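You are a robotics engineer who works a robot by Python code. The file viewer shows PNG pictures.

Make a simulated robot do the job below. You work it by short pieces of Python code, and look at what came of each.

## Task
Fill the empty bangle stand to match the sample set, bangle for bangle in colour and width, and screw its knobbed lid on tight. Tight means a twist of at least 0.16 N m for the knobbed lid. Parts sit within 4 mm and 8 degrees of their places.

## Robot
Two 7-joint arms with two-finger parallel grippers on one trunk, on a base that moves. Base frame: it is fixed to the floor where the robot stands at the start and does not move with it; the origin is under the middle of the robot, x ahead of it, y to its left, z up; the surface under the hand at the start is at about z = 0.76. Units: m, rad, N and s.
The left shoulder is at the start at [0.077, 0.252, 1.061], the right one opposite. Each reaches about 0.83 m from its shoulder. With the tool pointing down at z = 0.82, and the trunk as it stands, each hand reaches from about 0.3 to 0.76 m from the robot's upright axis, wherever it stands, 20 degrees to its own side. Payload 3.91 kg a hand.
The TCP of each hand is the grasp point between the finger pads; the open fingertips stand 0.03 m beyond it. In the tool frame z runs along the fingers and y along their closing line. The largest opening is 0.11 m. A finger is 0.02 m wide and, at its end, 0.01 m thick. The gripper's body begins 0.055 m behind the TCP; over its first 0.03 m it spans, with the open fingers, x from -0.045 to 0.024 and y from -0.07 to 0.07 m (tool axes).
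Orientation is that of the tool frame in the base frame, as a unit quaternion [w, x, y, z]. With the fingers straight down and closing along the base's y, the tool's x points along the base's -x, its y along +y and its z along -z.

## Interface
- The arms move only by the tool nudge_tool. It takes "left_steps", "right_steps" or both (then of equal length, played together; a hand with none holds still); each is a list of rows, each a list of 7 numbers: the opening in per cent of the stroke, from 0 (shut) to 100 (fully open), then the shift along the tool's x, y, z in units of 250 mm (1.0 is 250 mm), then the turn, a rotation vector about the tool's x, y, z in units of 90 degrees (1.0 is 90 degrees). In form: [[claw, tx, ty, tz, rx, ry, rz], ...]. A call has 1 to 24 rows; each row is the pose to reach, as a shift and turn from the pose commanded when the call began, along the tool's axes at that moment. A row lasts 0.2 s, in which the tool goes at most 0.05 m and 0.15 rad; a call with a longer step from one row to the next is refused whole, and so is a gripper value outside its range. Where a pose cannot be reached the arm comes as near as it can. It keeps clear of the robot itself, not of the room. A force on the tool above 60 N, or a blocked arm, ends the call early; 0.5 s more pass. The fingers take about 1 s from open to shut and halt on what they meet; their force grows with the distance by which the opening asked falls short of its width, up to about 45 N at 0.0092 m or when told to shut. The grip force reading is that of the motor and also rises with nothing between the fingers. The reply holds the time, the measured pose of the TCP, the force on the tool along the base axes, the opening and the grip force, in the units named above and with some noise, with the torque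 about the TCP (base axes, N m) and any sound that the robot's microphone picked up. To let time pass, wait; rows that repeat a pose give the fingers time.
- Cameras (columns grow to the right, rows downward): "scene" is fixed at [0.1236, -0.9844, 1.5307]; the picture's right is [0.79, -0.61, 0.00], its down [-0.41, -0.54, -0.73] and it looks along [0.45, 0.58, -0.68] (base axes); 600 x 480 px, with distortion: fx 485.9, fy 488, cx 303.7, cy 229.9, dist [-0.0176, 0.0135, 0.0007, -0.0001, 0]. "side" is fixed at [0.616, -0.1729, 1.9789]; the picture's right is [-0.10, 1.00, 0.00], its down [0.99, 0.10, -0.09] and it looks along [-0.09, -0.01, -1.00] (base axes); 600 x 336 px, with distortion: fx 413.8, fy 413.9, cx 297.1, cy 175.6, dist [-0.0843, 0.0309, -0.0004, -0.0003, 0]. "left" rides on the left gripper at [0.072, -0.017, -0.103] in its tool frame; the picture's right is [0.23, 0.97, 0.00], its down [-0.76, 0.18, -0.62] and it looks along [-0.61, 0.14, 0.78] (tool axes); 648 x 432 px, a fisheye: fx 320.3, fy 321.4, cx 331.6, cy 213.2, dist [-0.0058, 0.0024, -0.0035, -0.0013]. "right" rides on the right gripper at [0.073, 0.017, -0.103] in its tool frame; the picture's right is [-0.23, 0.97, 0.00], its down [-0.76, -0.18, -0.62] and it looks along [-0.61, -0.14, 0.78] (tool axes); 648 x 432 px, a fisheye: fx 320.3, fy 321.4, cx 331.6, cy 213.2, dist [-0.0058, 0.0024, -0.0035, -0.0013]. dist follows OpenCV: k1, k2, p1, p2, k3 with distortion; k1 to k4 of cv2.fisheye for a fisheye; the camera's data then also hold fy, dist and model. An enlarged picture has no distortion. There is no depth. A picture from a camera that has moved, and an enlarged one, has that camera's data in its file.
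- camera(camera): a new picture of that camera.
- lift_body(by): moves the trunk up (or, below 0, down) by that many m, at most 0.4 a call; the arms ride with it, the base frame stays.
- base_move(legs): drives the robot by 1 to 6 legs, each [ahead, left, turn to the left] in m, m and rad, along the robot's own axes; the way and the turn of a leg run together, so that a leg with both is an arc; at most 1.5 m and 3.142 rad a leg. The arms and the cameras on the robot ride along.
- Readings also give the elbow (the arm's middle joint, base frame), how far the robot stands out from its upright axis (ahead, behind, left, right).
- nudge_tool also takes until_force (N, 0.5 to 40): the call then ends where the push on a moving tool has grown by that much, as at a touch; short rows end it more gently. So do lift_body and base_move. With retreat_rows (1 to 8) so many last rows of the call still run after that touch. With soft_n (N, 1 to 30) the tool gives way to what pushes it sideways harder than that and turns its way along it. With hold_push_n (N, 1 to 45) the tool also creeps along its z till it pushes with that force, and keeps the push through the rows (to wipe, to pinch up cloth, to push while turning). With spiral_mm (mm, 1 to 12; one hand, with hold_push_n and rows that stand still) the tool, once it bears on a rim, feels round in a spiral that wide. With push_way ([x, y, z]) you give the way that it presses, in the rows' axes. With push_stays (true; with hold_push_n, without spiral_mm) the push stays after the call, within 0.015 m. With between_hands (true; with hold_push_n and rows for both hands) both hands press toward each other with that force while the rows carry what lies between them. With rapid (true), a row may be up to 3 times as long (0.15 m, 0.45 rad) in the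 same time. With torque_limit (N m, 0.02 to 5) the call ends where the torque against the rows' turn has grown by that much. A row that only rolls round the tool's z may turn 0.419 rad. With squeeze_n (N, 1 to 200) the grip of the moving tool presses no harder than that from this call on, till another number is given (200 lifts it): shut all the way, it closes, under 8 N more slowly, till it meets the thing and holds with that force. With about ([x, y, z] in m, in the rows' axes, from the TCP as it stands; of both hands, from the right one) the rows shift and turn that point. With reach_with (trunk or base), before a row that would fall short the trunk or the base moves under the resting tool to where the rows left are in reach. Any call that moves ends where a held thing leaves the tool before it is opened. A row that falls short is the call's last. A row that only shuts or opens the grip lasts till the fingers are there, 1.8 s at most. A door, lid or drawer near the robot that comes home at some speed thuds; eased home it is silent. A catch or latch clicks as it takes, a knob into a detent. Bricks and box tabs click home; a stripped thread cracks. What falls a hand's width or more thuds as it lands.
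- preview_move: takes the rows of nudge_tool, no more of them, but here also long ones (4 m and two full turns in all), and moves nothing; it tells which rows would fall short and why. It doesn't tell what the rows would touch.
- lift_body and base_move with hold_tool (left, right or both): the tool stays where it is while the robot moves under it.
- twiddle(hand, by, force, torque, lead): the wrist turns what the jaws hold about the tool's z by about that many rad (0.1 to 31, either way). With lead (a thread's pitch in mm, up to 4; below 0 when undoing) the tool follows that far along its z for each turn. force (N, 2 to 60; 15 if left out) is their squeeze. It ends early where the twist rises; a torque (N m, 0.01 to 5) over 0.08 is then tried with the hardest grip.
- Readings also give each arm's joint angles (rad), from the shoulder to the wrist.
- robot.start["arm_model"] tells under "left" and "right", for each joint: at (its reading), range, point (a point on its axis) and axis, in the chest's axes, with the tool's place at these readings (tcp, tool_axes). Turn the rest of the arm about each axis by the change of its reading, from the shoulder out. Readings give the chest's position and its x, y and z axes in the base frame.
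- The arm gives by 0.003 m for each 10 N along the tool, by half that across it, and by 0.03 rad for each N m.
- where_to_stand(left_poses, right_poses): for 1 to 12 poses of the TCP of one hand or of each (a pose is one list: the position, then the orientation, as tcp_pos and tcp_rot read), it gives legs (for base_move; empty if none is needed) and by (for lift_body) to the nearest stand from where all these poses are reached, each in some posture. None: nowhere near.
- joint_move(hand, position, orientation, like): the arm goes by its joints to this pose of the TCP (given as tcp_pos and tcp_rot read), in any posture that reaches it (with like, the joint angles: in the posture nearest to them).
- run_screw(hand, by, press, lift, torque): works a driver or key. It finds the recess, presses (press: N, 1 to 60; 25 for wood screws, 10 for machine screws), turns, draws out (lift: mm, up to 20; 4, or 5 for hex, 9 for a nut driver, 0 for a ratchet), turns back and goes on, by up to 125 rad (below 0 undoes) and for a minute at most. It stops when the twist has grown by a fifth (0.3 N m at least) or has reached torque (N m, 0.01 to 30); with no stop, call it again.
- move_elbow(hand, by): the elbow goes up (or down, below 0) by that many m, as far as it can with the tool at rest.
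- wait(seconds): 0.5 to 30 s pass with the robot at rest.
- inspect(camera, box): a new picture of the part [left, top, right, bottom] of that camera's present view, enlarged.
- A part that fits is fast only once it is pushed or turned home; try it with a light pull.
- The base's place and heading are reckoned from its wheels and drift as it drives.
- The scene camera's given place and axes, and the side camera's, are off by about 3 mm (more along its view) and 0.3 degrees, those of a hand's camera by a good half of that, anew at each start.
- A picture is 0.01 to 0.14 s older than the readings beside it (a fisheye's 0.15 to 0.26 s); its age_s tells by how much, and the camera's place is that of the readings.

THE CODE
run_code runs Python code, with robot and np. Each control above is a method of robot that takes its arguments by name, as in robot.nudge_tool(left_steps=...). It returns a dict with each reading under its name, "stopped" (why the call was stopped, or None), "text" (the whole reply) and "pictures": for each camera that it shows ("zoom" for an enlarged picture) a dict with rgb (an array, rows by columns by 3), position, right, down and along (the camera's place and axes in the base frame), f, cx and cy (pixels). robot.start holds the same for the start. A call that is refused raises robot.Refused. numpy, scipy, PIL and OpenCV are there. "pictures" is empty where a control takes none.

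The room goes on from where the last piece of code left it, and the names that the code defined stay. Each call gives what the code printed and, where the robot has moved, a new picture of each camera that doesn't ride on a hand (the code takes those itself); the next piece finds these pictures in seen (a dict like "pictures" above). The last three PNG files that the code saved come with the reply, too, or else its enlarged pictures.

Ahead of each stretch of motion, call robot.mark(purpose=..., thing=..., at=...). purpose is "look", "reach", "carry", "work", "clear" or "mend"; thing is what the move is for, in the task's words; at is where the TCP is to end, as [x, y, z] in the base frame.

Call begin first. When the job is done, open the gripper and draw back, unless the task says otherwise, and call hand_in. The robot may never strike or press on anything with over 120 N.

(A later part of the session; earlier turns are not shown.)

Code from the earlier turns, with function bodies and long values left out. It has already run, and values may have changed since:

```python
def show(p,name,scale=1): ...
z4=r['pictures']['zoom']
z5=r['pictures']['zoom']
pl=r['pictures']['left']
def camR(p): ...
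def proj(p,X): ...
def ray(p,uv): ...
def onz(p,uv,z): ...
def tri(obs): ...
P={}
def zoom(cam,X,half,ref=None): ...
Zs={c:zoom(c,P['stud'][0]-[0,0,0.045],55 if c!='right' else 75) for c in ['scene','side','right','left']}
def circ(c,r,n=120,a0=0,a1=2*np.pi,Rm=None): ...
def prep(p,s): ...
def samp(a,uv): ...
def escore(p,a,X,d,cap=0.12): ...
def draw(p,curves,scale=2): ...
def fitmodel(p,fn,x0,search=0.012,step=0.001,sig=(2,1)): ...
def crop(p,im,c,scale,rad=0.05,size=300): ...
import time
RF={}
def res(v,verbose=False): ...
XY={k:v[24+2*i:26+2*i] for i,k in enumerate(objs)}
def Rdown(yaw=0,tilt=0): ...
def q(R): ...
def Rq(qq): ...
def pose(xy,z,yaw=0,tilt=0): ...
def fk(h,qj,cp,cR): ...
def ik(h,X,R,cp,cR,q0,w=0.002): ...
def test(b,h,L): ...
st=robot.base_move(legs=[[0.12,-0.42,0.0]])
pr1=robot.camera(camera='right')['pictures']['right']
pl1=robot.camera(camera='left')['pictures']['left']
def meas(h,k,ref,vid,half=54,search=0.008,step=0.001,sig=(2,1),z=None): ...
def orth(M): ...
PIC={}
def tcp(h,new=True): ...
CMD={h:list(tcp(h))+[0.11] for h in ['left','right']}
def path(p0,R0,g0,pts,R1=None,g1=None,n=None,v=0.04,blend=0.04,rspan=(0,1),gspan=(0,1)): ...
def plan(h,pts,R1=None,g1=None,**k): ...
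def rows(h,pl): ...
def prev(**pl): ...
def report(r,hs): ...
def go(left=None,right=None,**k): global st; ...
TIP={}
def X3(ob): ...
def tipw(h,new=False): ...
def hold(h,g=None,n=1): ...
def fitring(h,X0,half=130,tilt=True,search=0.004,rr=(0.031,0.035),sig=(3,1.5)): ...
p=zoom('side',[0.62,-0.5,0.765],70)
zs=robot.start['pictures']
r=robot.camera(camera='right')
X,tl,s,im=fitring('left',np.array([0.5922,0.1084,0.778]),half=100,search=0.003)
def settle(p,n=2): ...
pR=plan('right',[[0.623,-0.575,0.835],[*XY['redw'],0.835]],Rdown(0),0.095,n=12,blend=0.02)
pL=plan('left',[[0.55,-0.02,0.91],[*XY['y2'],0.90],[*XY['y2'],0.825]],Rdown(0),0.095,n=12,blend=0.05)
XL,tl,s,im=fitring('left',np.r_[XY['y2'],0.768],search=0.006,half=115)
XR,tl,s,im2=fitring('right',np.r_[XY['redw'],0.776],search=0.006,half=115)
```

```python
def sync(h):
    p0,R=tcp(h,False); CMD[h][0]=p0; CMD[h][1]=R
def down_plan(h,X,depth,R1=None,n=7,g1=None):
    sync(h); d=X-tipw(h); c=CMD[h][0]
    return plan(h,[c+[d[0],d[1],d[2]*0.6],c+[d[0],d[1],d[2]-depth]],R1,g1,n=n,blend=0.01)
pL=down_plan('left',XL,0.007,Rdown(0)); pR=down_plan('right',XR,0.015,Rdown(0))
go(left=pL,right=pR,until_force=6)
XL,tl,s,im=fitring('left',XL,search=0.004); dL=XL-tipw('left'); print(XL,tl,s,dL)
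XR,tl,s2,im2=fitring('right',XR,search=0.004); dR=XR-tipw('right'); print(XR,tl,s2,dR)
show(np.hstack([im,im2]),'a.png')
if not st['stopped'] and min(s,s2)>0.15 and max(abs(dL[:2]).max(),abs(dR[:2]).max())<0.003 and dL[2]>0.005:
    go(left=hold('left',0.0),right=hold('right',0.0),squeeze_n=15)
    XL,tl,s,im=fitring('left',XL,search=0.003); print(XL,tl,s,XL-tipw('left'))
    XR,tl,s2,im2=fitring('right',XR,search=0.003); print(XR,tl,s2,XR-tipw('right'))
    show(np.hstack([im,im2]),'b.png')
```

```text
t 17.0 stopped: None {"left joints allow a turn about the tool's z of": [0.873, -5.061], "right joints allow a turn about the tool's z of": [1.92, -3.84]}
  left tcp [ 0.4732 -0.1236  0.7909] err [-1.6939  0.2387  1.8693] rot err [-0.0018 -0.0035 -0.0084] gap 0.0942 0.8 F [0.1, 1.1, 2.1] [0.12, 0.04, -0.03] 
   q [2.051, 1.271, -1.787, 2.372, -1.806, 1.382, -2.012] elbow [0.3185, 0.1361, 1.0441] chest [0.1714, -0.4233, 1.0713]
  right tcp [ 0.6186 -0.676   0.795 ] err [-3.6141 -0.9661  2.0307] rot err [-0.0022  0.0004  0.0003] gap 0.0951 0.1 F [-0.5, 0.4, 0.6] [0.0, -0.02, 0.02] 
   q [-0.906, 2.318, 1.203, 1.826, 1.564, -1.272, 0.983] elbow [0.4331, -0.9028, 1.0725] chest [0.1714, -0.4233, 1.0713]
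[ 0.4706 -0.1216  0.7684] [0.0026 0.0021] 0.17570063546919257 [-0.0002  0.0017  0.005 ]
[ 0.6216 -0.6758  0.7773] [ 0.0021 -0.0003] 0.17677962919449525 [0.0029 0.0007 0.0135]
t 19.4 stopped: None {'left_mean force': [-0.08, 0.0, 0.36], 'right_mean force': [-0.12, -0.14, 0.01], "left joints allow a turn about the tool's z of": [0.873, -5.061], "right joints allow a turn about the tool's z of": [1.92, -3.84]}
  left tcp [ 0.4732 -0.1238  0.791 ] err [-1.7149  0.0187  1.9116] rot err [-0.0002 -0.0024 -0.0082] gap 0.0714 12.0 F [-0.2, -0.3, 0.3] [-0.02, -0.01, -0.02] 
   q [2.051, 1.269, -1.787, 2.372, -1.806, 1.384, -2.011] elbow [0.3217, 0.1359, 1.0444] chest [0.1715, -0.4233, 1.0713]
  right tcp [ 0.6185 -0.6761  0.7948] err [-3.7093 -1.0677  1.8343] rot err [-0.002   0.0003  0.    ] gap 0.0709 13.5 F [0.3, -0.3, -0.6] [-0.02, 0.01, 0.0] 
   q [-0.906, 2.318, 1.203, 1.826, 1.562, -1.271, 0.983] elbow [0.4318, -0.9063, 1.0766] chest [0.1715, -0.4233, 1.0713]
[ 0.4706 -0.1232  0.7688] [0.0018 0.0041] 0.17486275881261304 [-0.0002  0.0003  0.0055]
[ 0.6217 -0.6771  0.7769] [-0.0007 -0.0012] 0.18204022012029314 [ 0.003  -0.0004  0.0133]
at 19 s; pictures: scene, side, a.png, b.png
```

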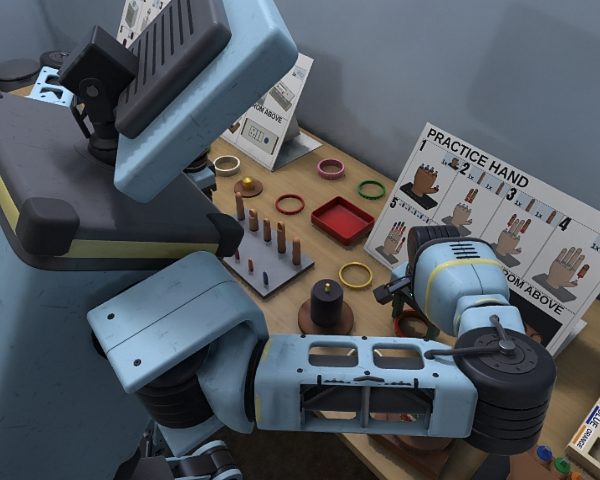

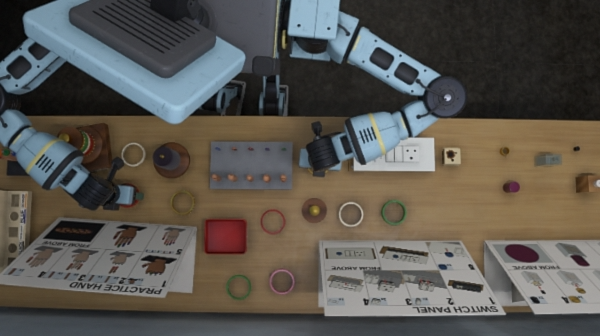

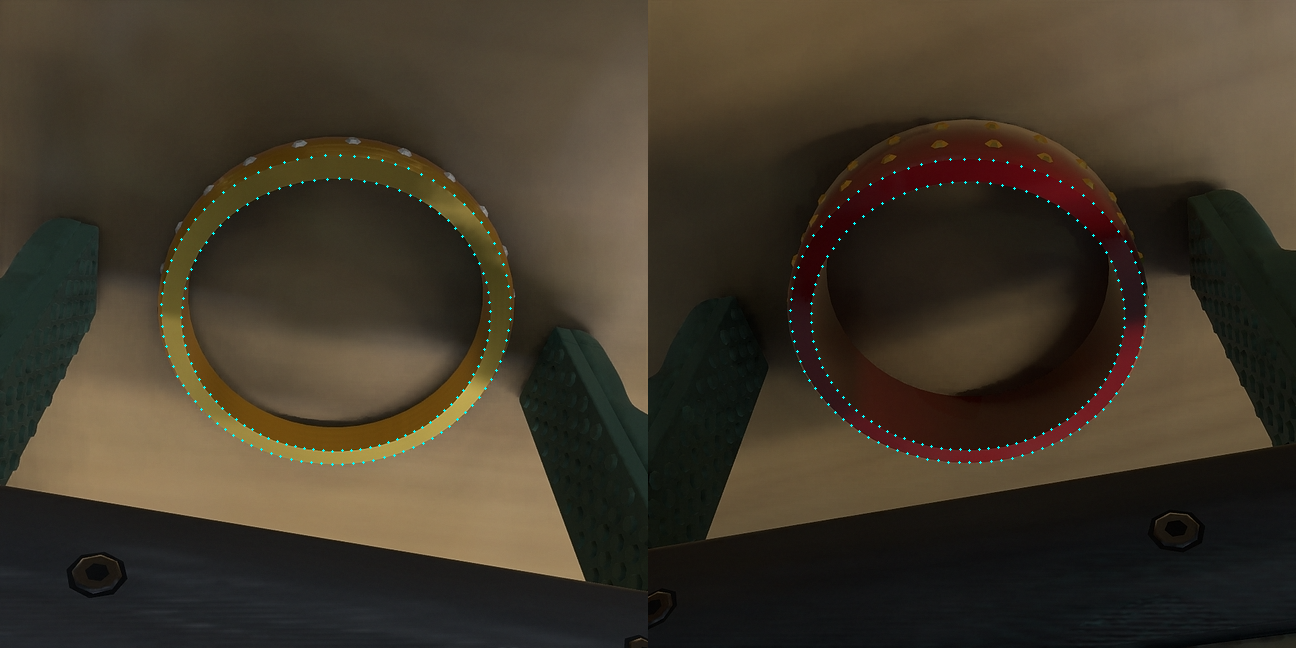

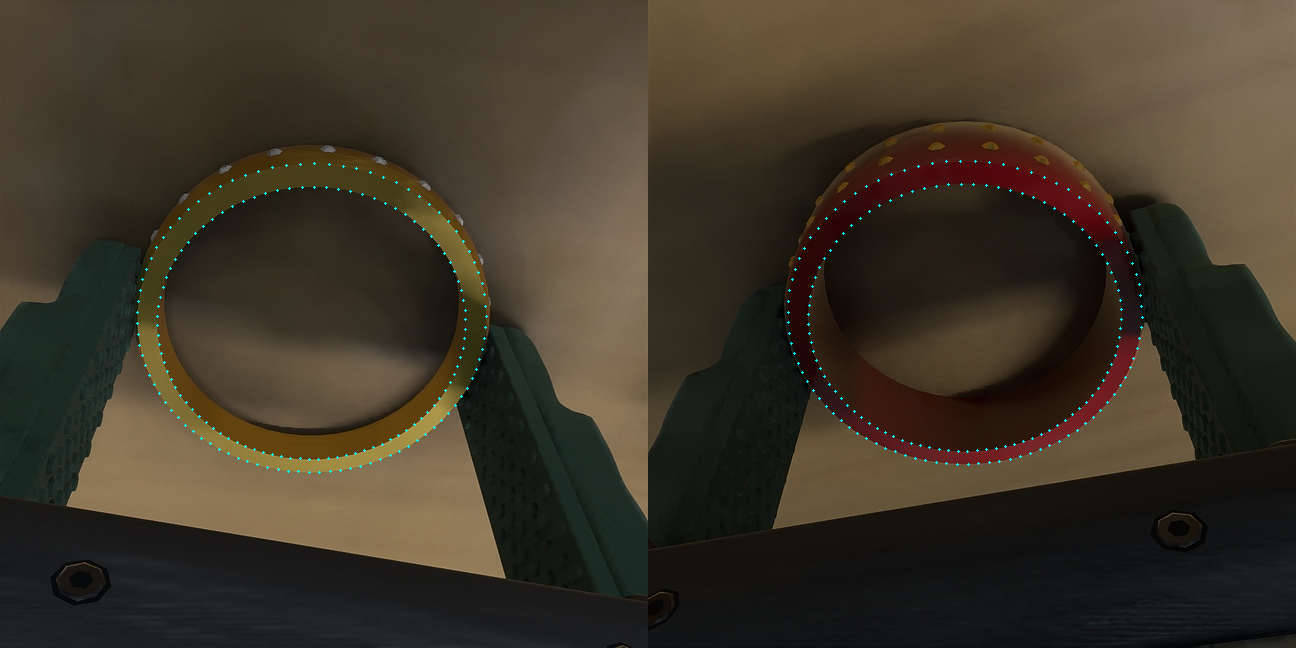

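```python
HELD={}
def setheld(h,X): p0,R=tcp(h,False); HELD[h]=R.inv().apply(X-p0)
def heldw(h): p0,R=tcp(h,False); return p0+R.apply(HELD[h])
setheld('left',XL); setheld('right',XR)
sync('left'); sync('right')
POST=np.array([0.5045,-0.5595,0.851])
off=Rdown(0).apply(HELD['left']); T=np.r_[POST[:2]-off[:2],0.908]
c=CMD['left'][0]; pL=plan('left',[[c[0],c[1],0.925],[0.48,-0.45,0.925],T],Rdown(0),n=21,blend=[0.06,0.05])
c=CMD['right'][0]; pR=plan('right',[[c[0],c[1],0.86],[0.615,-0.735,0.91]],Rdown(0),n=21,blend=0.04)
prev(left=pL,right=pR); prev(left=plan('left',[[CMD['left'][0][0],CMD['left'][0][1],0.925],T,T-[0,0,0.097]],Rdown(0),n=21),right=pR)
```

```text
every row is in reach
every row is in reach
at 19 s; pictures: scene, side
```

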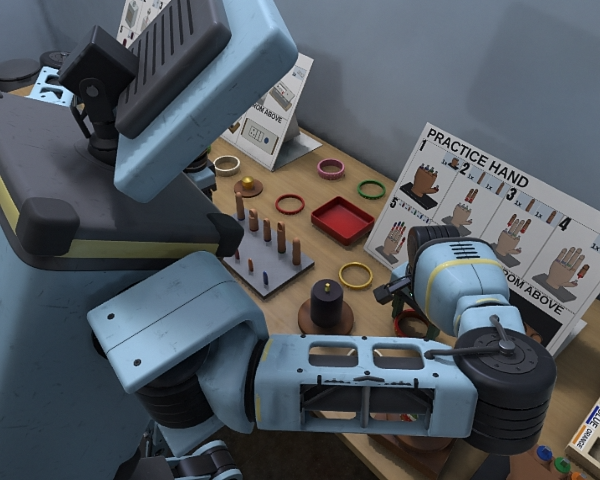

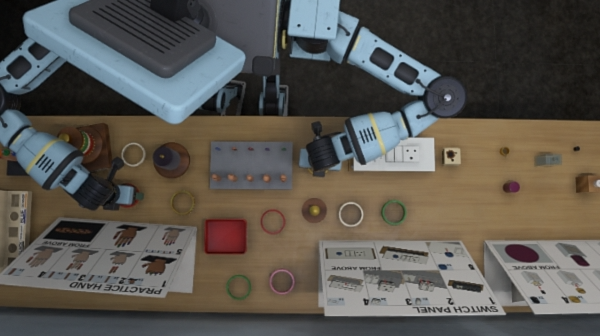

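```python
robot.mark(purpose='carry',thing='narrow yellow bangle',at=[float(T[0]),float(T[1]),0.815])
go(left=settle(pL,3),right=settle(pR,3))
XL,tl,s,im=fitring('left',heldw('left'),search=0.002); print(XL,tl,s,XL-tipw('left')); setheld('left',XL)
XP,tl,s,im2=fitring('left',POST,search=0.005,rr=(0.0261,),tilt=False); print(XP,s,XP-XL)
show(np.hstack([im,im2]),'a.png'); show(np.hstack([PIC['left']['rgb'],PIC['right']['rgb']]),'b.png')
```

```text
t 24.3 stopped: None {'left_mean force': [0.01, -0.33, -0.64], 'right_mean force': [-0.26, -0.11, -0.29], "left joints allow a turn about the tool's z of": [1.571, -2.967], "right joints allow a turn about the tool's z of": [2.094, -3.84]}
  left tcp [ 0.5087 -0.5607  0.9088] err [ 1.5604 -0.6358  0.7741] rot err [-0.0038  0.0009  0.0007] gap 0.0714 12.2 F [-0.3, -0.3, -1.4] [0.01, 0.0, -0.01] 
   q [2.285, -0.143, -1.6, 1.538, -1.421, 1.522, -1.457] elbow [0.5139, -0.253, 1.1089] chest [0.1724, -0.4242, 1.0708]
  right tcp [ 0.6165 -0.7356  0.9075] err [ 1.4962 -0.6103 -2.5384] rot err [-0.002   0.001  -0.0001] gap 0.0709 13.0 F [-0.4, -0.1, 0.9] [-0.02, -0.01, 0.0] 
   q [-0.695, 2.155, 1.279, 1.843, 1.726, -1.499, 0.819] elbow [0.3854, -0.9395, 1.1166] chest [0.1724, -0.4242, 1.0708]
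[ 0.506  -0.5602  0.8869] [-0.0052  0.0126] 0.17995321228875683 [-0.0002  0.0003  0.0057]
[ 0.5024 -0.5581  0.854 ] 0.08668626751755883 [-0.0036  0.0022 -0.033 ]
at 24 s; pictures: scene, side, a.png, b.png
```

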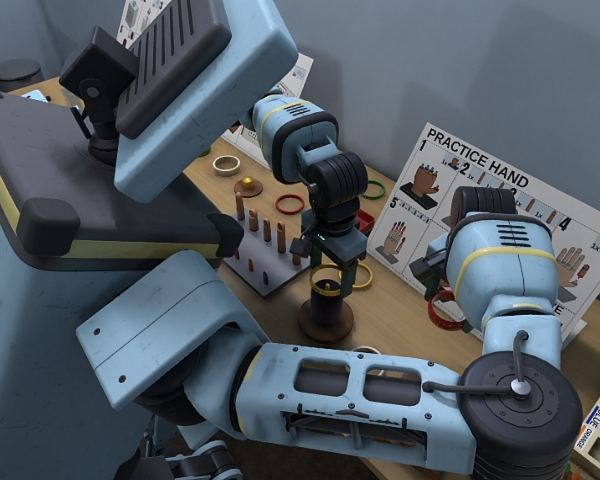

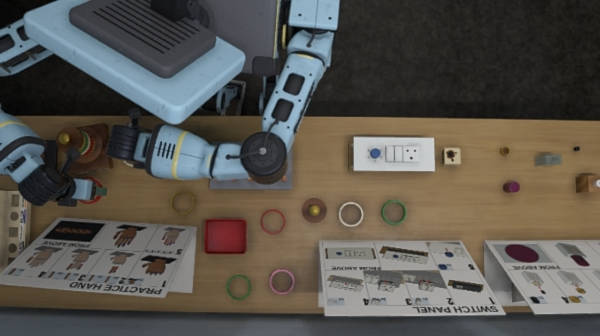

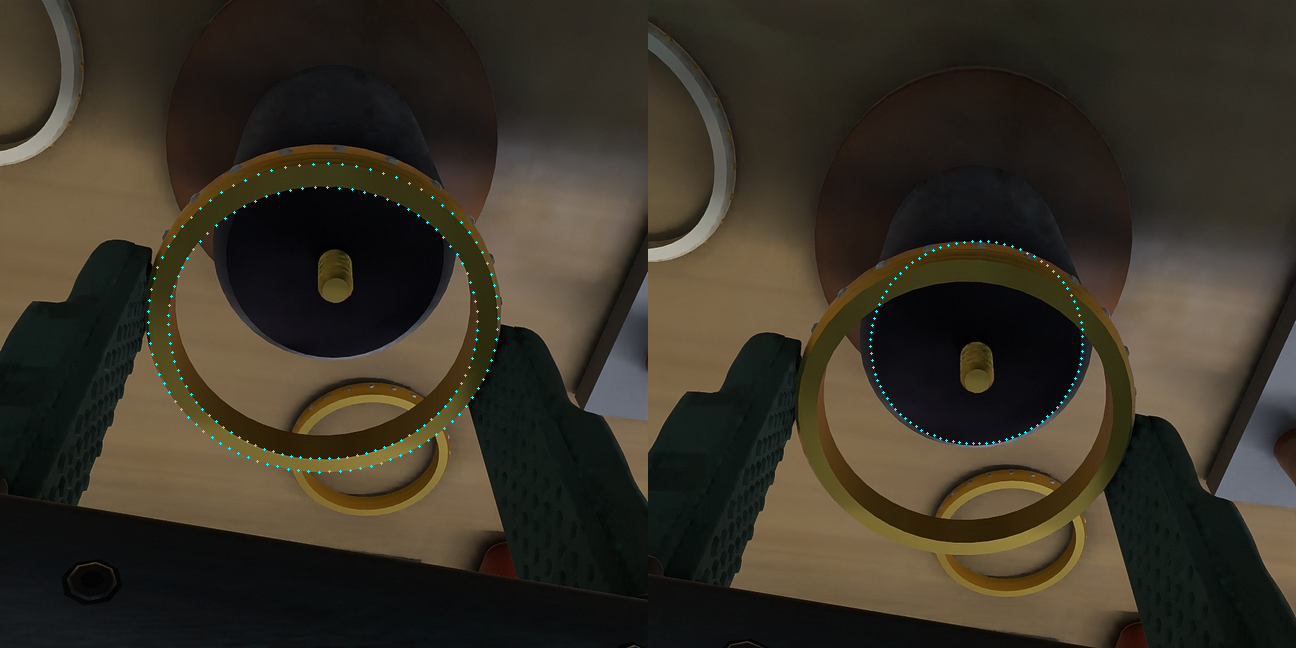

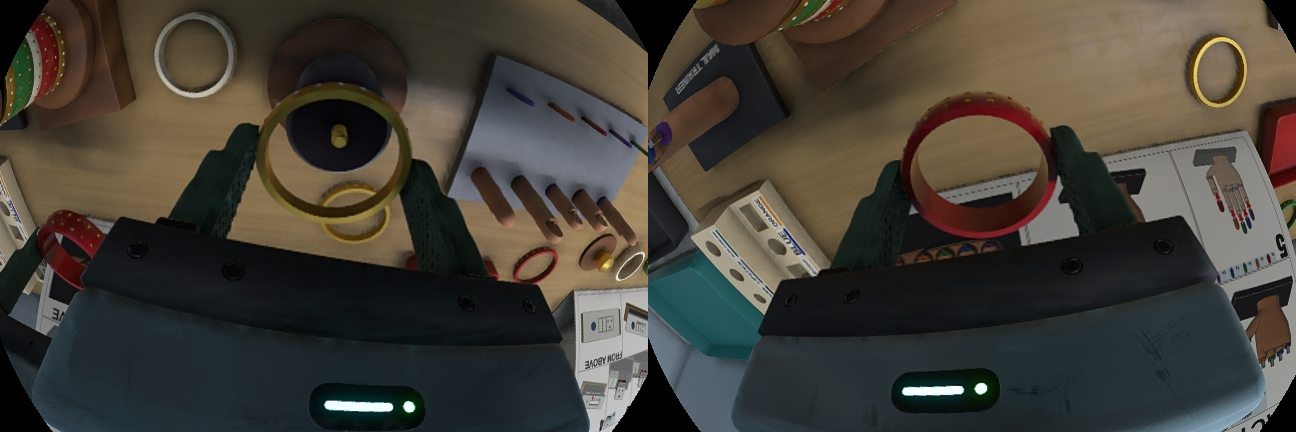

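```python
def standcurves(p,X,D,top=(0,2*np.pi),junction=True,basec=True):
    az=np.arctan2(*(X-p['position'])[[1,0]])
    cs=[circ(X,0.026,70,az+top[0],az+top[1]),circ(X+[0,0,D['hs']],D['rs'],24)]
    if junction: cs.append(circ(X-[0,0,D['hp']],D['rp'],40,az+np.pi-1.0,az+np.pi+1.0))
    if basec: cs+= [circ(X-[0,0,D['hb']],D['rb'],40,az+np.pi-1.2,az+np.pi+1.2)]
    return cs
for c in ['scene','right']:
    p=Zs[c]; x,zz=RF['post',c]; o=np.array(p['position']); X=o+(np.r_[x[:2],zz]-o)*0.026/x[2]; a=prep(p,1); az=np.arctan2(*(X-o)[[1,0]])
    def best(hr,rr,arc):
        return max((escore(p,a,circ(X+[0,0,hh],r_,40,*arc),1),round(hh,4),round(r_,4)) for hh in hr for r_ in rr)
    print(c,X,'stud',best(np.arange(0.010,0.016,0.0002),np.arange(0.002,0.0042,0.0002),(0,2*np.pi)))
    print('junction',best(np.arange(-0.082,-0.072,0.0002),np.arange(0.028,0.0315,0.0002),(az+np.pi-1.3,az+np.pi+1.3)))
    print('base bottom',best(np.arange(-0.098,-0.087,0.0002),np.arange(0.052,0.057,0.0002),(az+np.pi-1.4,az+np.pi+1.4)))
```

```text
scene [ 0.5048 -0.557   0.8559] stud (np.float64(0.11954563172802932), np.float64(0.014), np.float64(0.003))
junction (np.float64(0.074548798751642), np.float64(-0.0732), np.float64(0.03))
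base bottom (np.float64(0.06513644344154776), np.float64(-0.0898), np.float64(0.0544))
right [ 0.5099 -0.5611  0.8474] stud (np.float64(0.08578745497403167), np.float64(0.0128), np.float64(0.0038))
junction (np.float64(0.08128248606943309), np.float64(-0.0734), np.float64(0.0298))
base bottom (np.float64(0.07501654106931306), np.float64(-0.0912), np.float64(0.0536))
at 24 s; pictures: none, as the robot has not moved
```

```python
D=dict(hs=0.014,rs=0.003,hp=0.0733,rp=0.030,hb=0.09,rb=0.0544)
def fitpost(h,X0,top=(-1.9,1.9),junction=True,search=0.004,free=True,half=100):
    p=zoom(h,X0-[0,0,0.015],half,PIC[h]); o=np.array(p['position'])
    p=dict(p); p['rgb']=(255*(p['rgb']/255)**0.7).astype(np.uint8)
    def cen(x):
        X=np.array([x[0],x[1],X0[2]]); return X+(X-o)/np.linalg.norm(X-o)*(x[2]*3 if free else 0)
    fn=lambda x:standcurves(p,cen(x),D,top,junction,False)
    x,s=fitmodel(p,fn,[X0[0],X0[1]]+([0] if free else []),search=search,step=0.0007,sig=(2.5,1.2))
    return cen(x),s,draw(p,fn(x),1)
XP,s,im=fitpost('left',np.array([0.504,-0.5585,0.850])); print(XP,s)
XP2,s,im2=fitpost('left',np.array([0.504,-0.5585,0.850]),junction=False); print(XP2,s)
show(np.hstack([im,im2]),'a.png')
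X,tl,s,im=fitring('left',np.r_[XY['wn'],0.768],half=70); print('white',X,tl,s)
```

```text
[ 0.5043 -0.5576  0.852 ] 0.2343220429742984
[ 0.5045 -0.5576  0.8516] 0.20163595145269678
white [ 0.4976 -0.6758  0.7697] [0.0111 0.007 ] 0.21086365724452927
at 24 s; pictures: a.png
```

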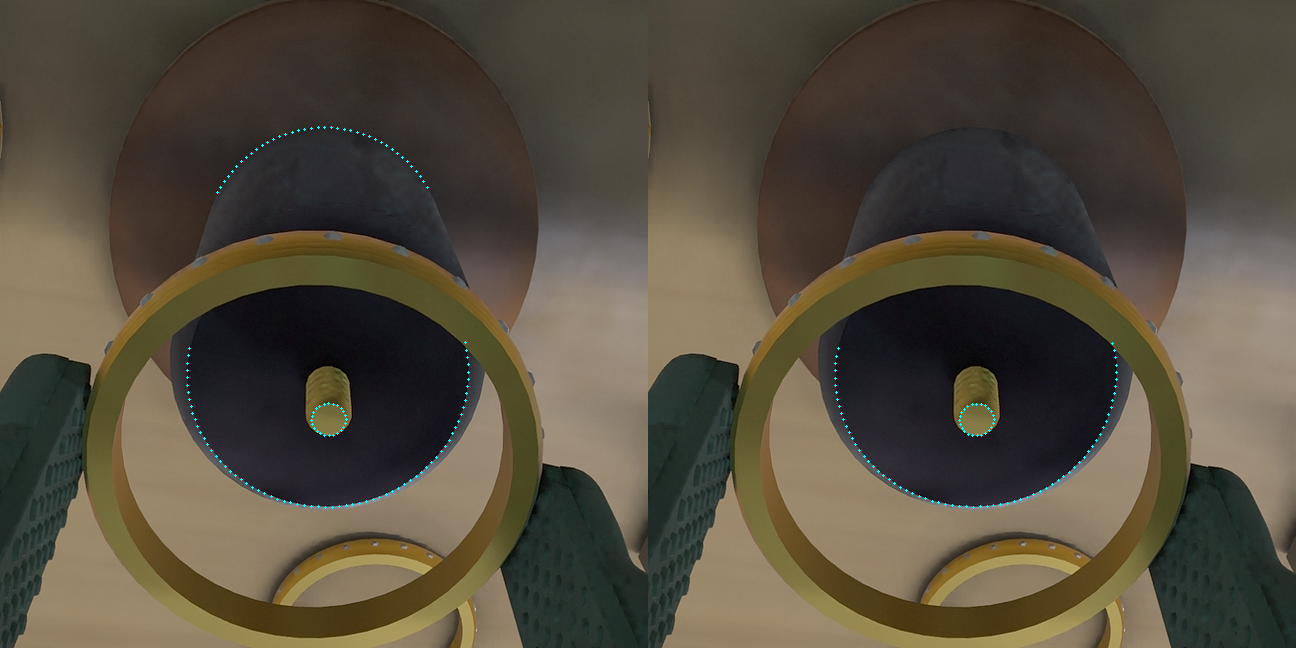

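```python
h='left'; POSTW={'left':np.array([0.5044,-0.5576,0.8518])}
def to_chamfer(h,hgt,n=4):
    sync(h); c=CMD[h][0]; d=POSTW[h]+[0,0,hgt]-heldw(h)
    go(**{h:settle(plan(h,[c+[d[0],d[1],d[2]*0.5],c+d],n=n,blend=0.01),2)})
    X,tl,s,im=fitring(h,heldw(h),search=0.0015); print('ring',X,tl,s,X-tipw(h)); setheld(h,X)
    XP,s,im2=fitpost(h,POSTW[h],search=0.002,junction=False); print('post',XP,s,'d',XP-X)
    show(np.hstack([im,im2]),'a.png'); return X,XP
X,XP=to_chamfer('left',0.009)
```

```text
t 25.6 stopped: None {'left_mean force': [-0.02, 0.54, -0.38], 'right_mean force': [0.11, -0.14, -0.2], "left joints allow a turn about the tool's z of": [1.571, -3.665]}
  left tcp [ 0.51   -0.5597  0.8821] err [ 2.8671 -1.6149 -0.6058] rot err [0.0009 0.0019 0.0032] gap 0.0714 12.3 F [0.4, 0.3, 0.1] [0.0, 0.02, 0.01] 
   q [2.244, -0.138, -1.641, 1.552, -1.461, 1.487, -1.45] elbow [0.5149, -0.2489, 1.0944] chest [0.1724, -0.4242, 1.0708]
ring [ 0.5074 -0.5592  0.8599] [-0.0016  0.009 ] 0.17907721500759874 [-0.      0.0003  0.0054]
post [ 0.5049 -0.5593  0.8513] 0.194418692298632 d [-0.0025 -0.0001 -0.0086]
at 26 s; pictures: scene, side, a.png
```

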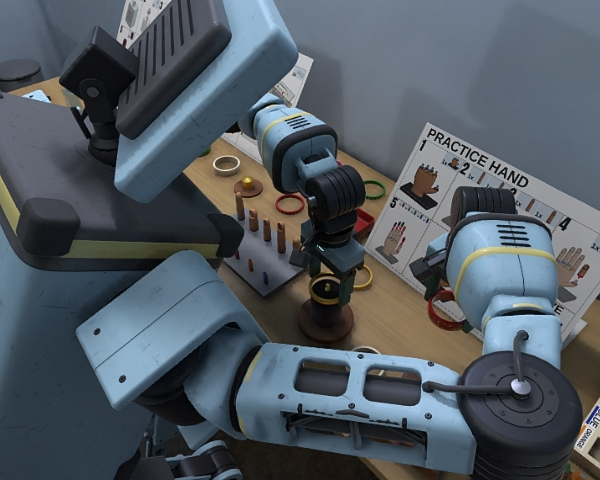

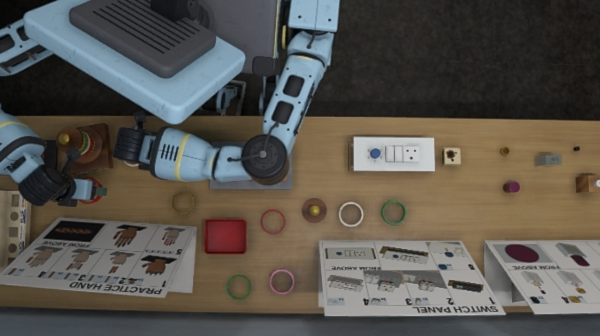

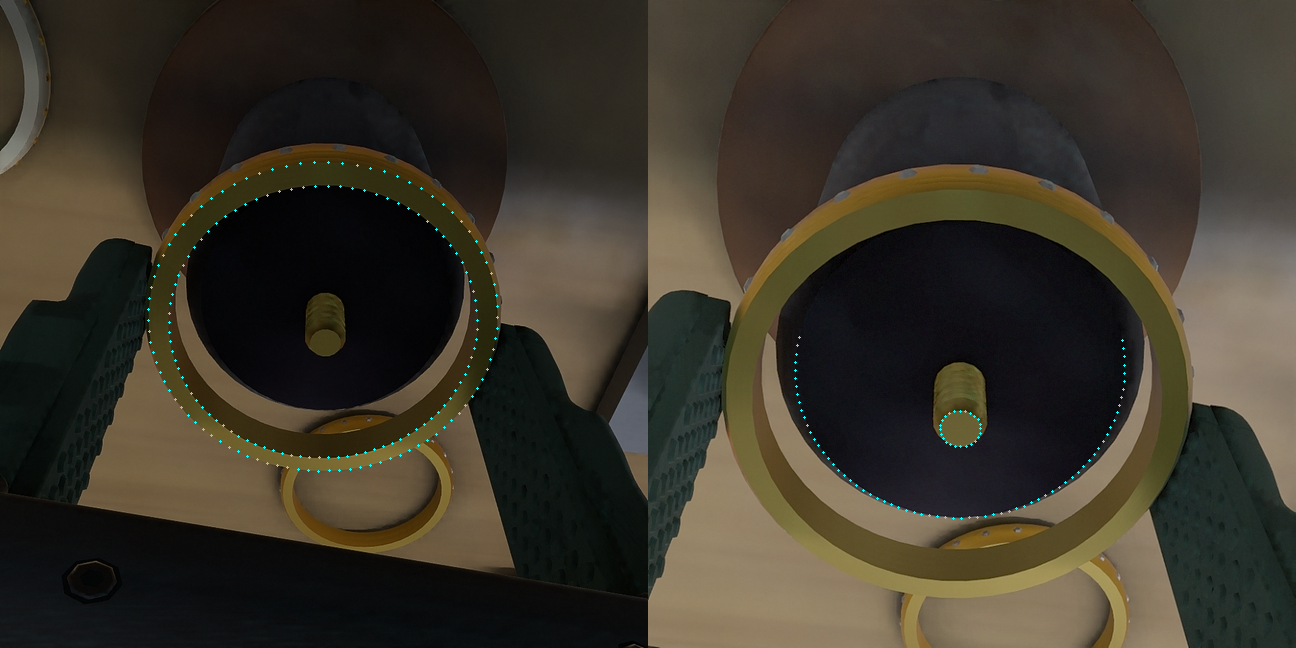

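```python
h='left'; sync(h); c=CMD[h][0]; d=XP-X
go(left=plan(h,[c+[d[0],d[1],-0.004],[c[0]+d[0],c[1]+d[1],0.8135]],n=13,blend=0.003),until_force=5)
X,tl,s,im=fitring(h,heldw(h),search=0.0015); print('ring',X,tl,s,X-tipw(h))
def standcheck(name='b.png'):
    p=zoom('scene',P['stud'][0]-[0,0,0.035],55); x,zz=RF['post','scene']
    show(draw(p,[circ([x[0],x[1],zz],x[2],40),circ([x[0],x[1],zz-0.0902],0.0547,60)],2),name); return p
show(im,'a.png'); standcheck();
```

```text
t 29.0 stopped: None {"left joints allow a turn about the tool's z of": [1.571, -4.363]}
  left tcp [ 0.5056 -0.5595  0.8121] err [-1.8425  0.32   -1.425 ] rot err [-0.0016 -0.0021 -0.0018] gap 0.0714 12.1 F [-0.3, -0.3, -1.1] [0.01, -0.01, 0.0] 
   q [2.15, -0.154, -1.758, 1.545, -1.55, 1.379, -1.436] elbow [0.5122, -0.2536, 1.06] chest [0.1724, -0.4242, 1.0713]
ring [ 0.503 -0.559  0.79 ] [0.014  0.0201] 0.11723468442429996 [-0.0001  0.0003  0.0055]
at 29 s; pictures: scene, side, a.png, b.png
```

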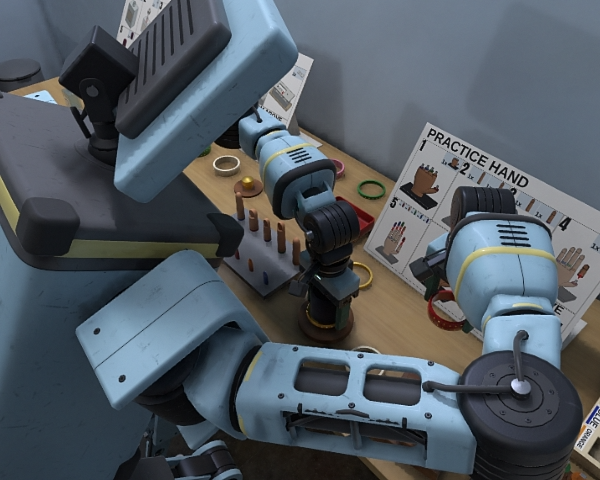

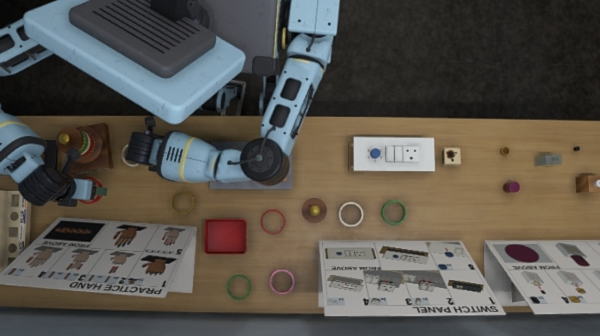

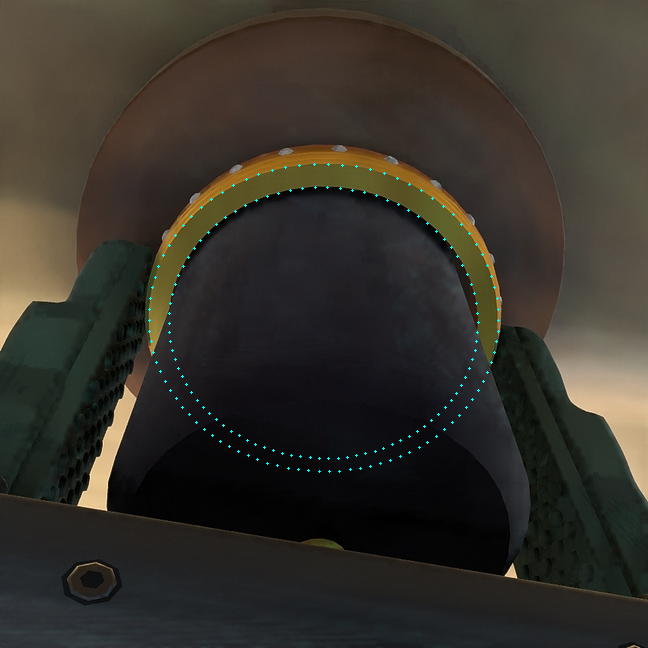

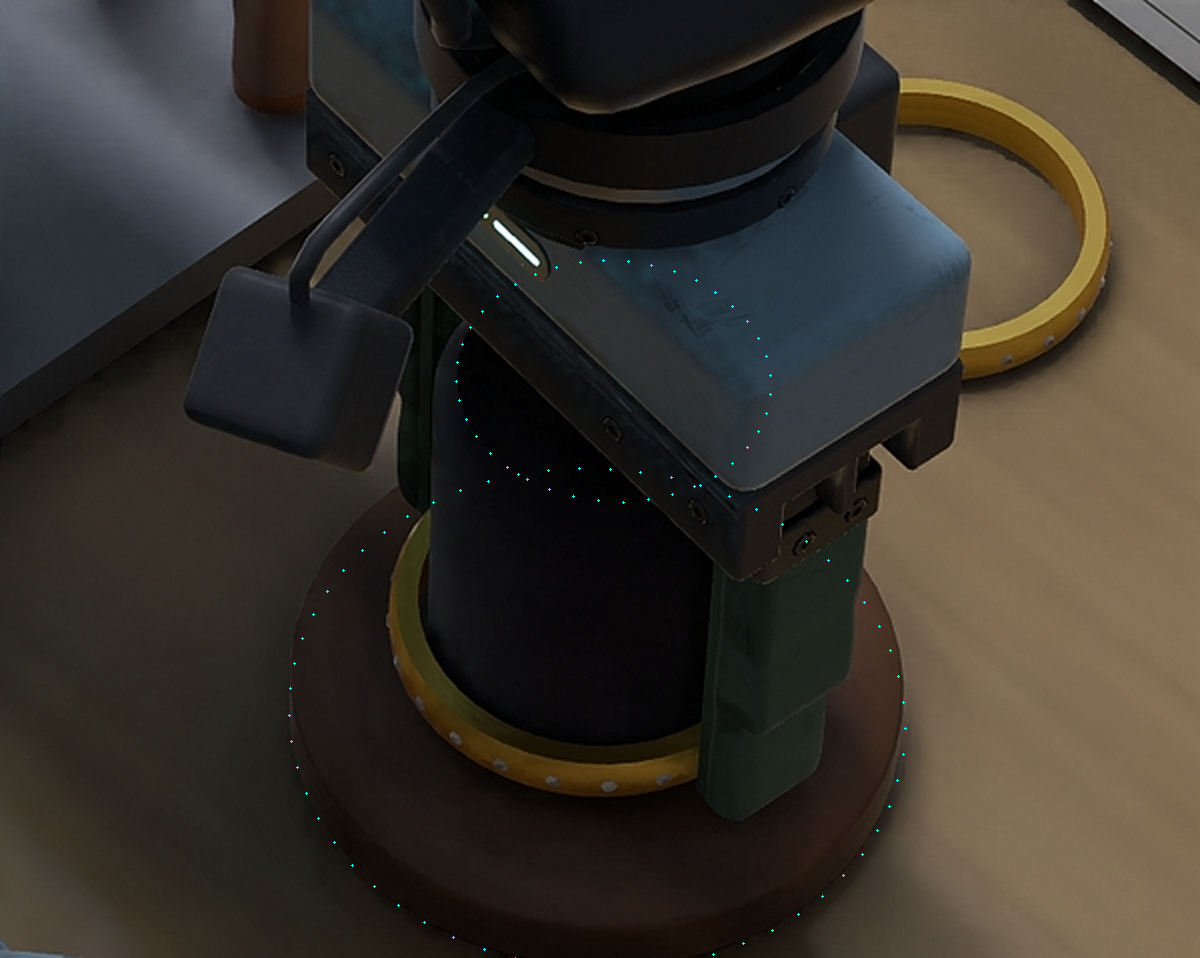

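```python
def over_post(h,bottom_z,hgt,yaw=0):
    R=Rdown(yaw); return np.r_[POSTW[h][:2],bottom_z+hgt]-R.apply(HELD[h])
def hover(h,k,z,yaw=0): return np.r_[XY[k]-Rdown(yaw).apply(TIP[h])[:2],z]
XY['gw']=np.array([0.5918,0.1086]); POSTW['left']=np.array([0.5045,-0.5587,0.8515]); POSTW['right']=np.array([0.505,-0.56,0.849])
robot.mark(purpose='clear',thing='narrow yellow bangle',at=[0.506,-0.56,0.92])
sync('left'); go(left=hold('left',0.092))
sync('left'); tcp('right'); sync('right'); c=CMD['left'][0]
pL=plan('left',[[c[0],c[1],0.93],[0.52,-0.15,0.93],hover('left','gw',0.91,15),hover('left','gw',0.835,15)],Rdown(15),0.095,n=24,blend=[0.03,0.1,0.05],rspan=(0.2,0.9),gspan=(0.2,0.21))
T=over_post('right',0.874,0.02); pR=hold('right',n=8)+settle(plan('right',[T],Rdown(0),n=11),5)
print(T)
robot.mark(purpose='carry',thing='wide red bangle',at=[float(T[0]),float(T[1]),0.825])
go(left=pL,right=pR)
def look_post(h,junction=False):
    X,tl,s,im=fitring(h,heldw(h),search=0.0015); print('ring',X,tl,s,X-tipw(h)); setheld(h,X)
    XP,s,im2=fitpost(h,POSTW[h],search=0.004,junction=junction,top=(-1.5,1.5)); print('post',XP,s,'d',XP-X)
    show(np.hstack([im,im2]),'a.png'); return X,XP
X,XP=look_post('right'); standcheck();
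```

```text
t 29.6 stopped: None {'left_mean force': [-0.15, 0.12, -0.23], 'right_mean force': [-0.08, -0.18, -0.3], "left joints allow a turn about the tool's z of": [1.571, -4.363]}
  left tcp [ 0.5056 -0.5595  0.8121] err [-0.0048 -0.0033 -0.0039] rot err [-0.0001  0.      0.0001] gap 0.0923 0.1 F [-0.2, -0.8, 0.7] [-0.04, -0.01, -0.05] 
   q [2.15, -0.154, -1.758, 1.545, -1.55, 1.379, -1.436] elbow [0.5122, -0.2536, 1.06] chest [0.1723, -0.4242, 1.0713]
[ 0.5018 -0.5591  0.9119]
t 34.6 stopped: None {"left joints allow a turn about the tool's z of": [0.349, -5.585], "right joints allow a turn about the tool's z of": [1.571, -4.538]}
  left tcp [0.5927 0.1108 0.8394] err [-1.5861  1.8426  4.4427] rot err [ 0.0009 -0.0002  0.0029] gap 0.0952 0.1 F [-0.8, 0.8, 0.0] [-0.01, 0.03, 0.02] 
   q [2.114, 1.379, -1.642, 1.587, -1.578, 1.478, -2.662] elbow [0.2866, 0.1475, 1.0579] chest [0.1724, -0.4241, 1.0713]
  right tcp [ 0.5031 -0.5603  0.9135] err [ 1.3734 -1.2445  1.6169] rot err [-0.0022  0.0007  0.0004] gap 0.0709 13.8 F [-0.1, -0.4, -0.4] [0.01, 0.0, 0.04] 
   q [-0.677, 2.475, 1.36, 2.22, 1.775, -1.415, 1.503] elbow [0.453, -0.8607, 1.1457] chest [0.1724, -0.4241, 1.0713]
ring [ 0.5063 -0.5613  0.8957] [0.0018 0.0019] 0.20194951173781212 [ 0.003  -0.0004  0.0135]
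post [ 0.5065 -0.5601  0.8478] 0.20636981425948964 d [ 0.0002  0.0011 -0.048 ]
at 35 s; pictures: scene, side, a.png, b.png
```

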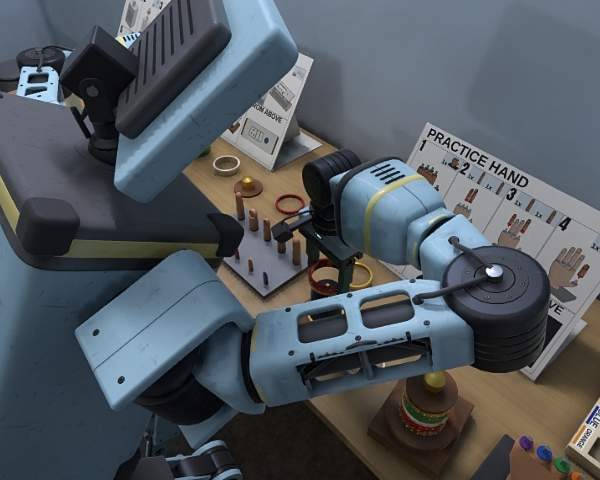

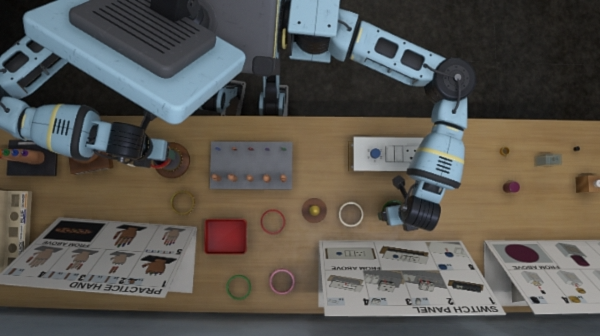

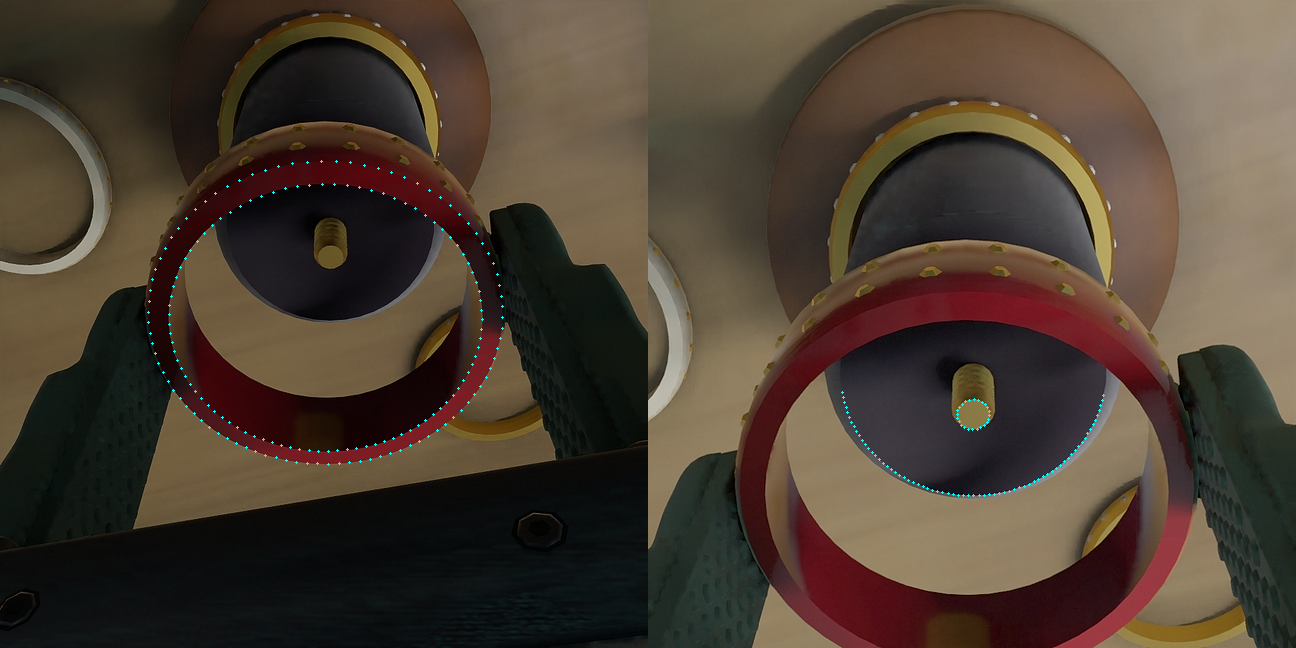

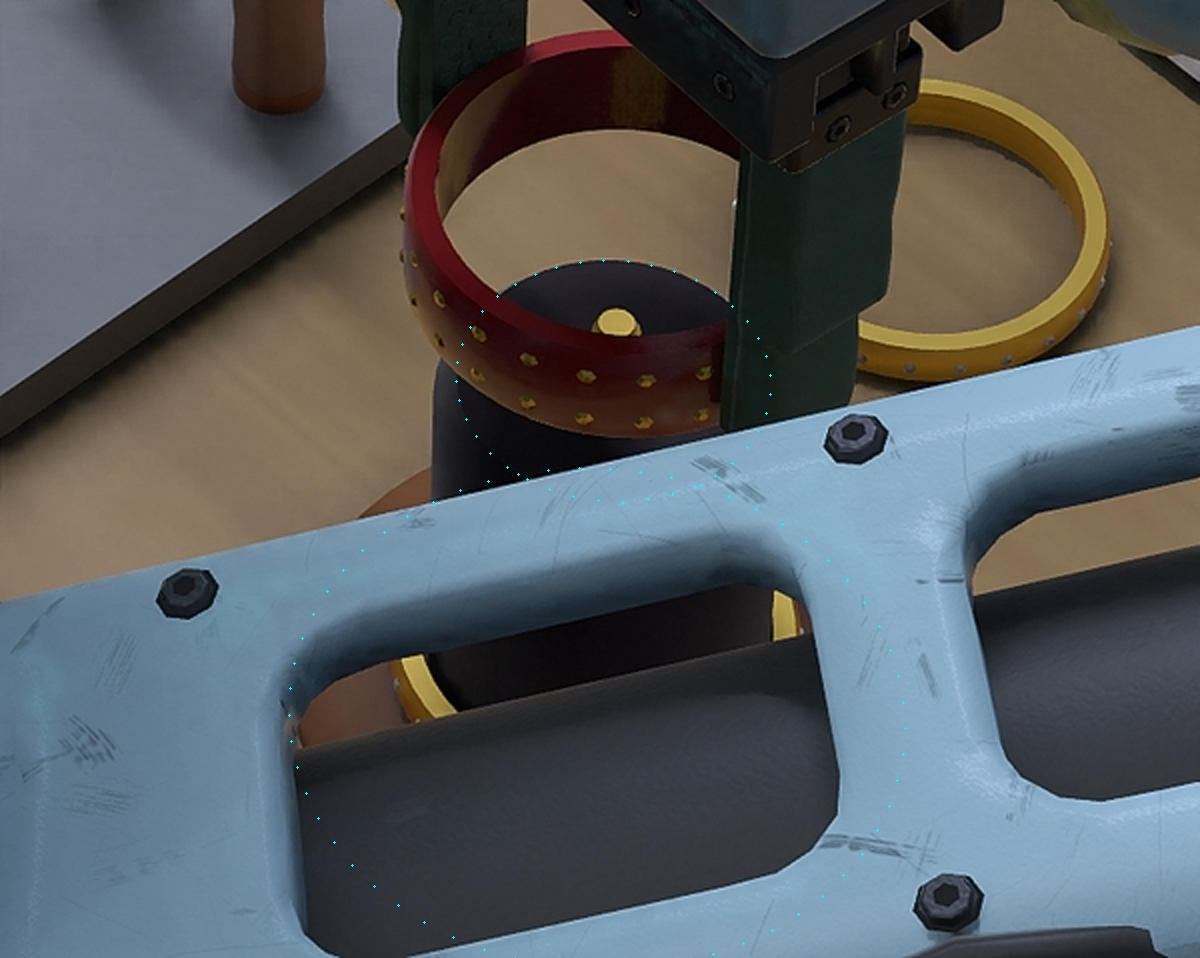

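```python
POSTW['right']=np.array([0.5062,-0.5601,0.8485])
X,XP=to_chamfer('right',0.02)
tcp('left'); XL,tl,s,im=fitring('left',np.r_[XY['gw'],0.779],search=0.006,half=115); print(XL,tl,s,XL-tipw('left')); show(im,'b.png')
```

```text
t 35.9 stopped: None {'left_mean force': [0.11, -0.08, 0.07], 'right_mean force': [-0.1, 0.35, -0.29], "right joints allow a turn about the tool's z of": [1.396, -4.538]}
  right tcp [ 0.5017 -0.559   0.8856] err [-1.328   0.1038 -0.6306] rot err [-0.     -0.0006 -0.0004] gap 0.0709 13.0 F [0.9, -0.7, -0.6] [-0.02, 0.01, 0.0] 
   q [-0.716, 2.489, 1.307, 2.227, 1.705, -1.368, 1.522] elbow [0.4587, -0.8569, 1.133] chest [0.1723, -0.4242, 1.0713]
ring [ 0.5049 -0.56    0.8679] [0.0014 0.0014] 0.20301568869694162 [ 0.003  -0.0004  0.0135]
post [ 0.5019 -0.56    0.8517] 0.1901235843914777 d [-0.003  -0.     -0.0162]
[0.5916 0.1076 0.7808] [-0.0033  0.0121] 0.18929946245782708 [ 0.0016 -0.0029 -0.0315]
at 36 s; pictures: scene, side, a.png, b.png
```

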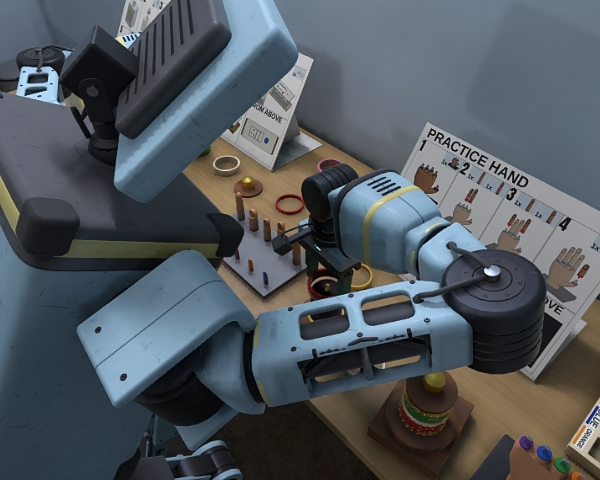

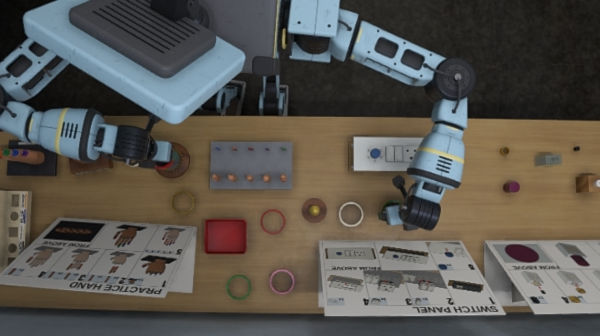

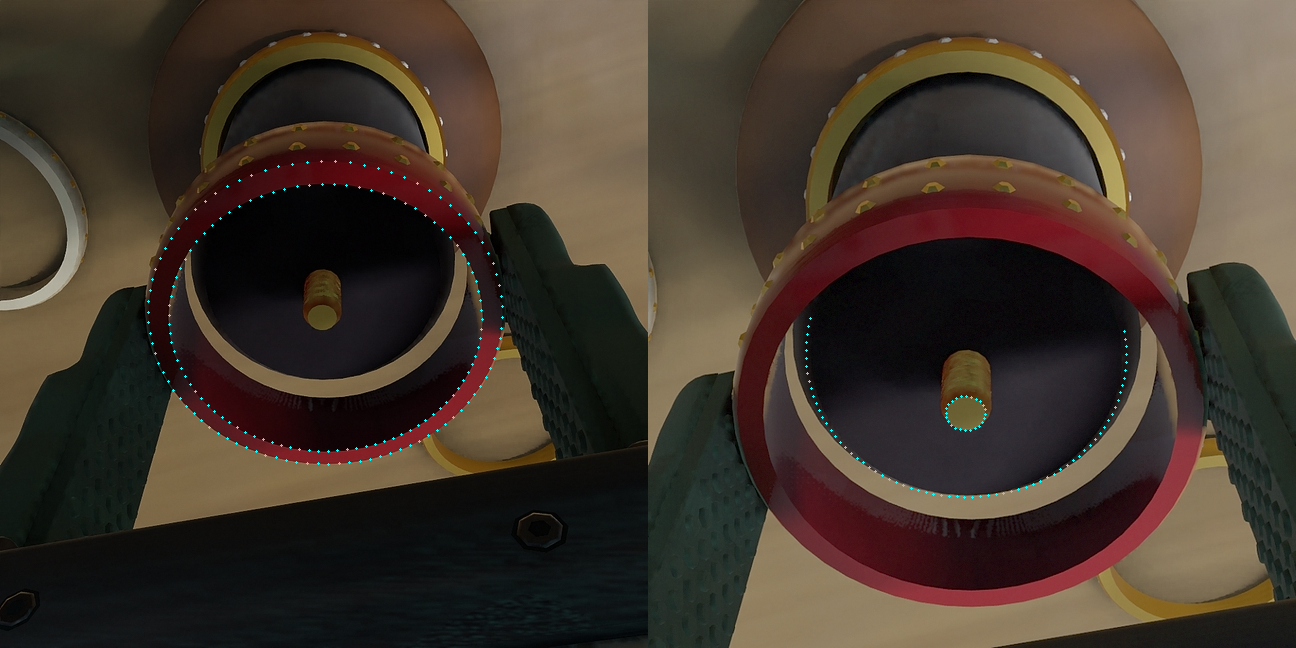

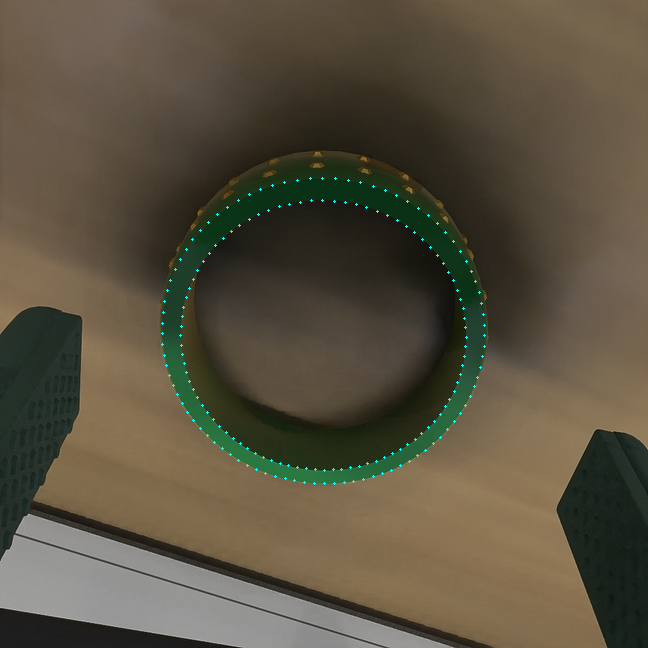

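```python
def fitarc(h,X0,arc=1.3,half=110):
    p=zoom(h,X0,half,PIC[h]); o=np.array(p['position']); az=np.arctan2(*(X0-o)[[1,0]])
    def cen(x):
        X=np.array([x[0],x[1],X0[2]]); return X+(X-o)/np.linalg.norm(X-o)*x[2]*3
    fn=lambda x:[circ(cen(x),r_,70,az+np.pi-arc,az+np.pi+arc) for r_ in (0.031,0.035)]
    x,s=fitmodel(p,fn,[X0[0],X0[1],0],search=0.004,step=0.0007,sig=(2.5,1.2))
    return cen(x),s,draw(p,fn(x),1)
Xy,s,im=fitarc('right',np.array([0.504,-0.56,0.785]),1.45); print(Xy,s)
for z in (0.8485,0.850,Xy[2]+0.0643):
    XP,s,im2=fitpost('right',np.array([0.504,-0.56,z]),junction=False,free=False); print(XP,s)
show(np.hstack([im,im2]),'a.png')
Xw,tl,s,_=fitring('right',np.r_[XY['wn'],0.766],half=70,tilt=False); print('white',Xw,s)
```

```text
[ 0.504  -0.5607  0.7812] 0.20205194605448054
[ 0.5039 -0.5605  0.8485] 0.1944976321495564
[ 0.503  -0.5603  0.85  ] 0.18778573965290152
[ 0.5058 -0.5609  0.8455] 0.17273092949642022
white [ 0.4986 -0.6793  0.7645] 0.20634636917956933
at 36 s; pictures: a.png
```

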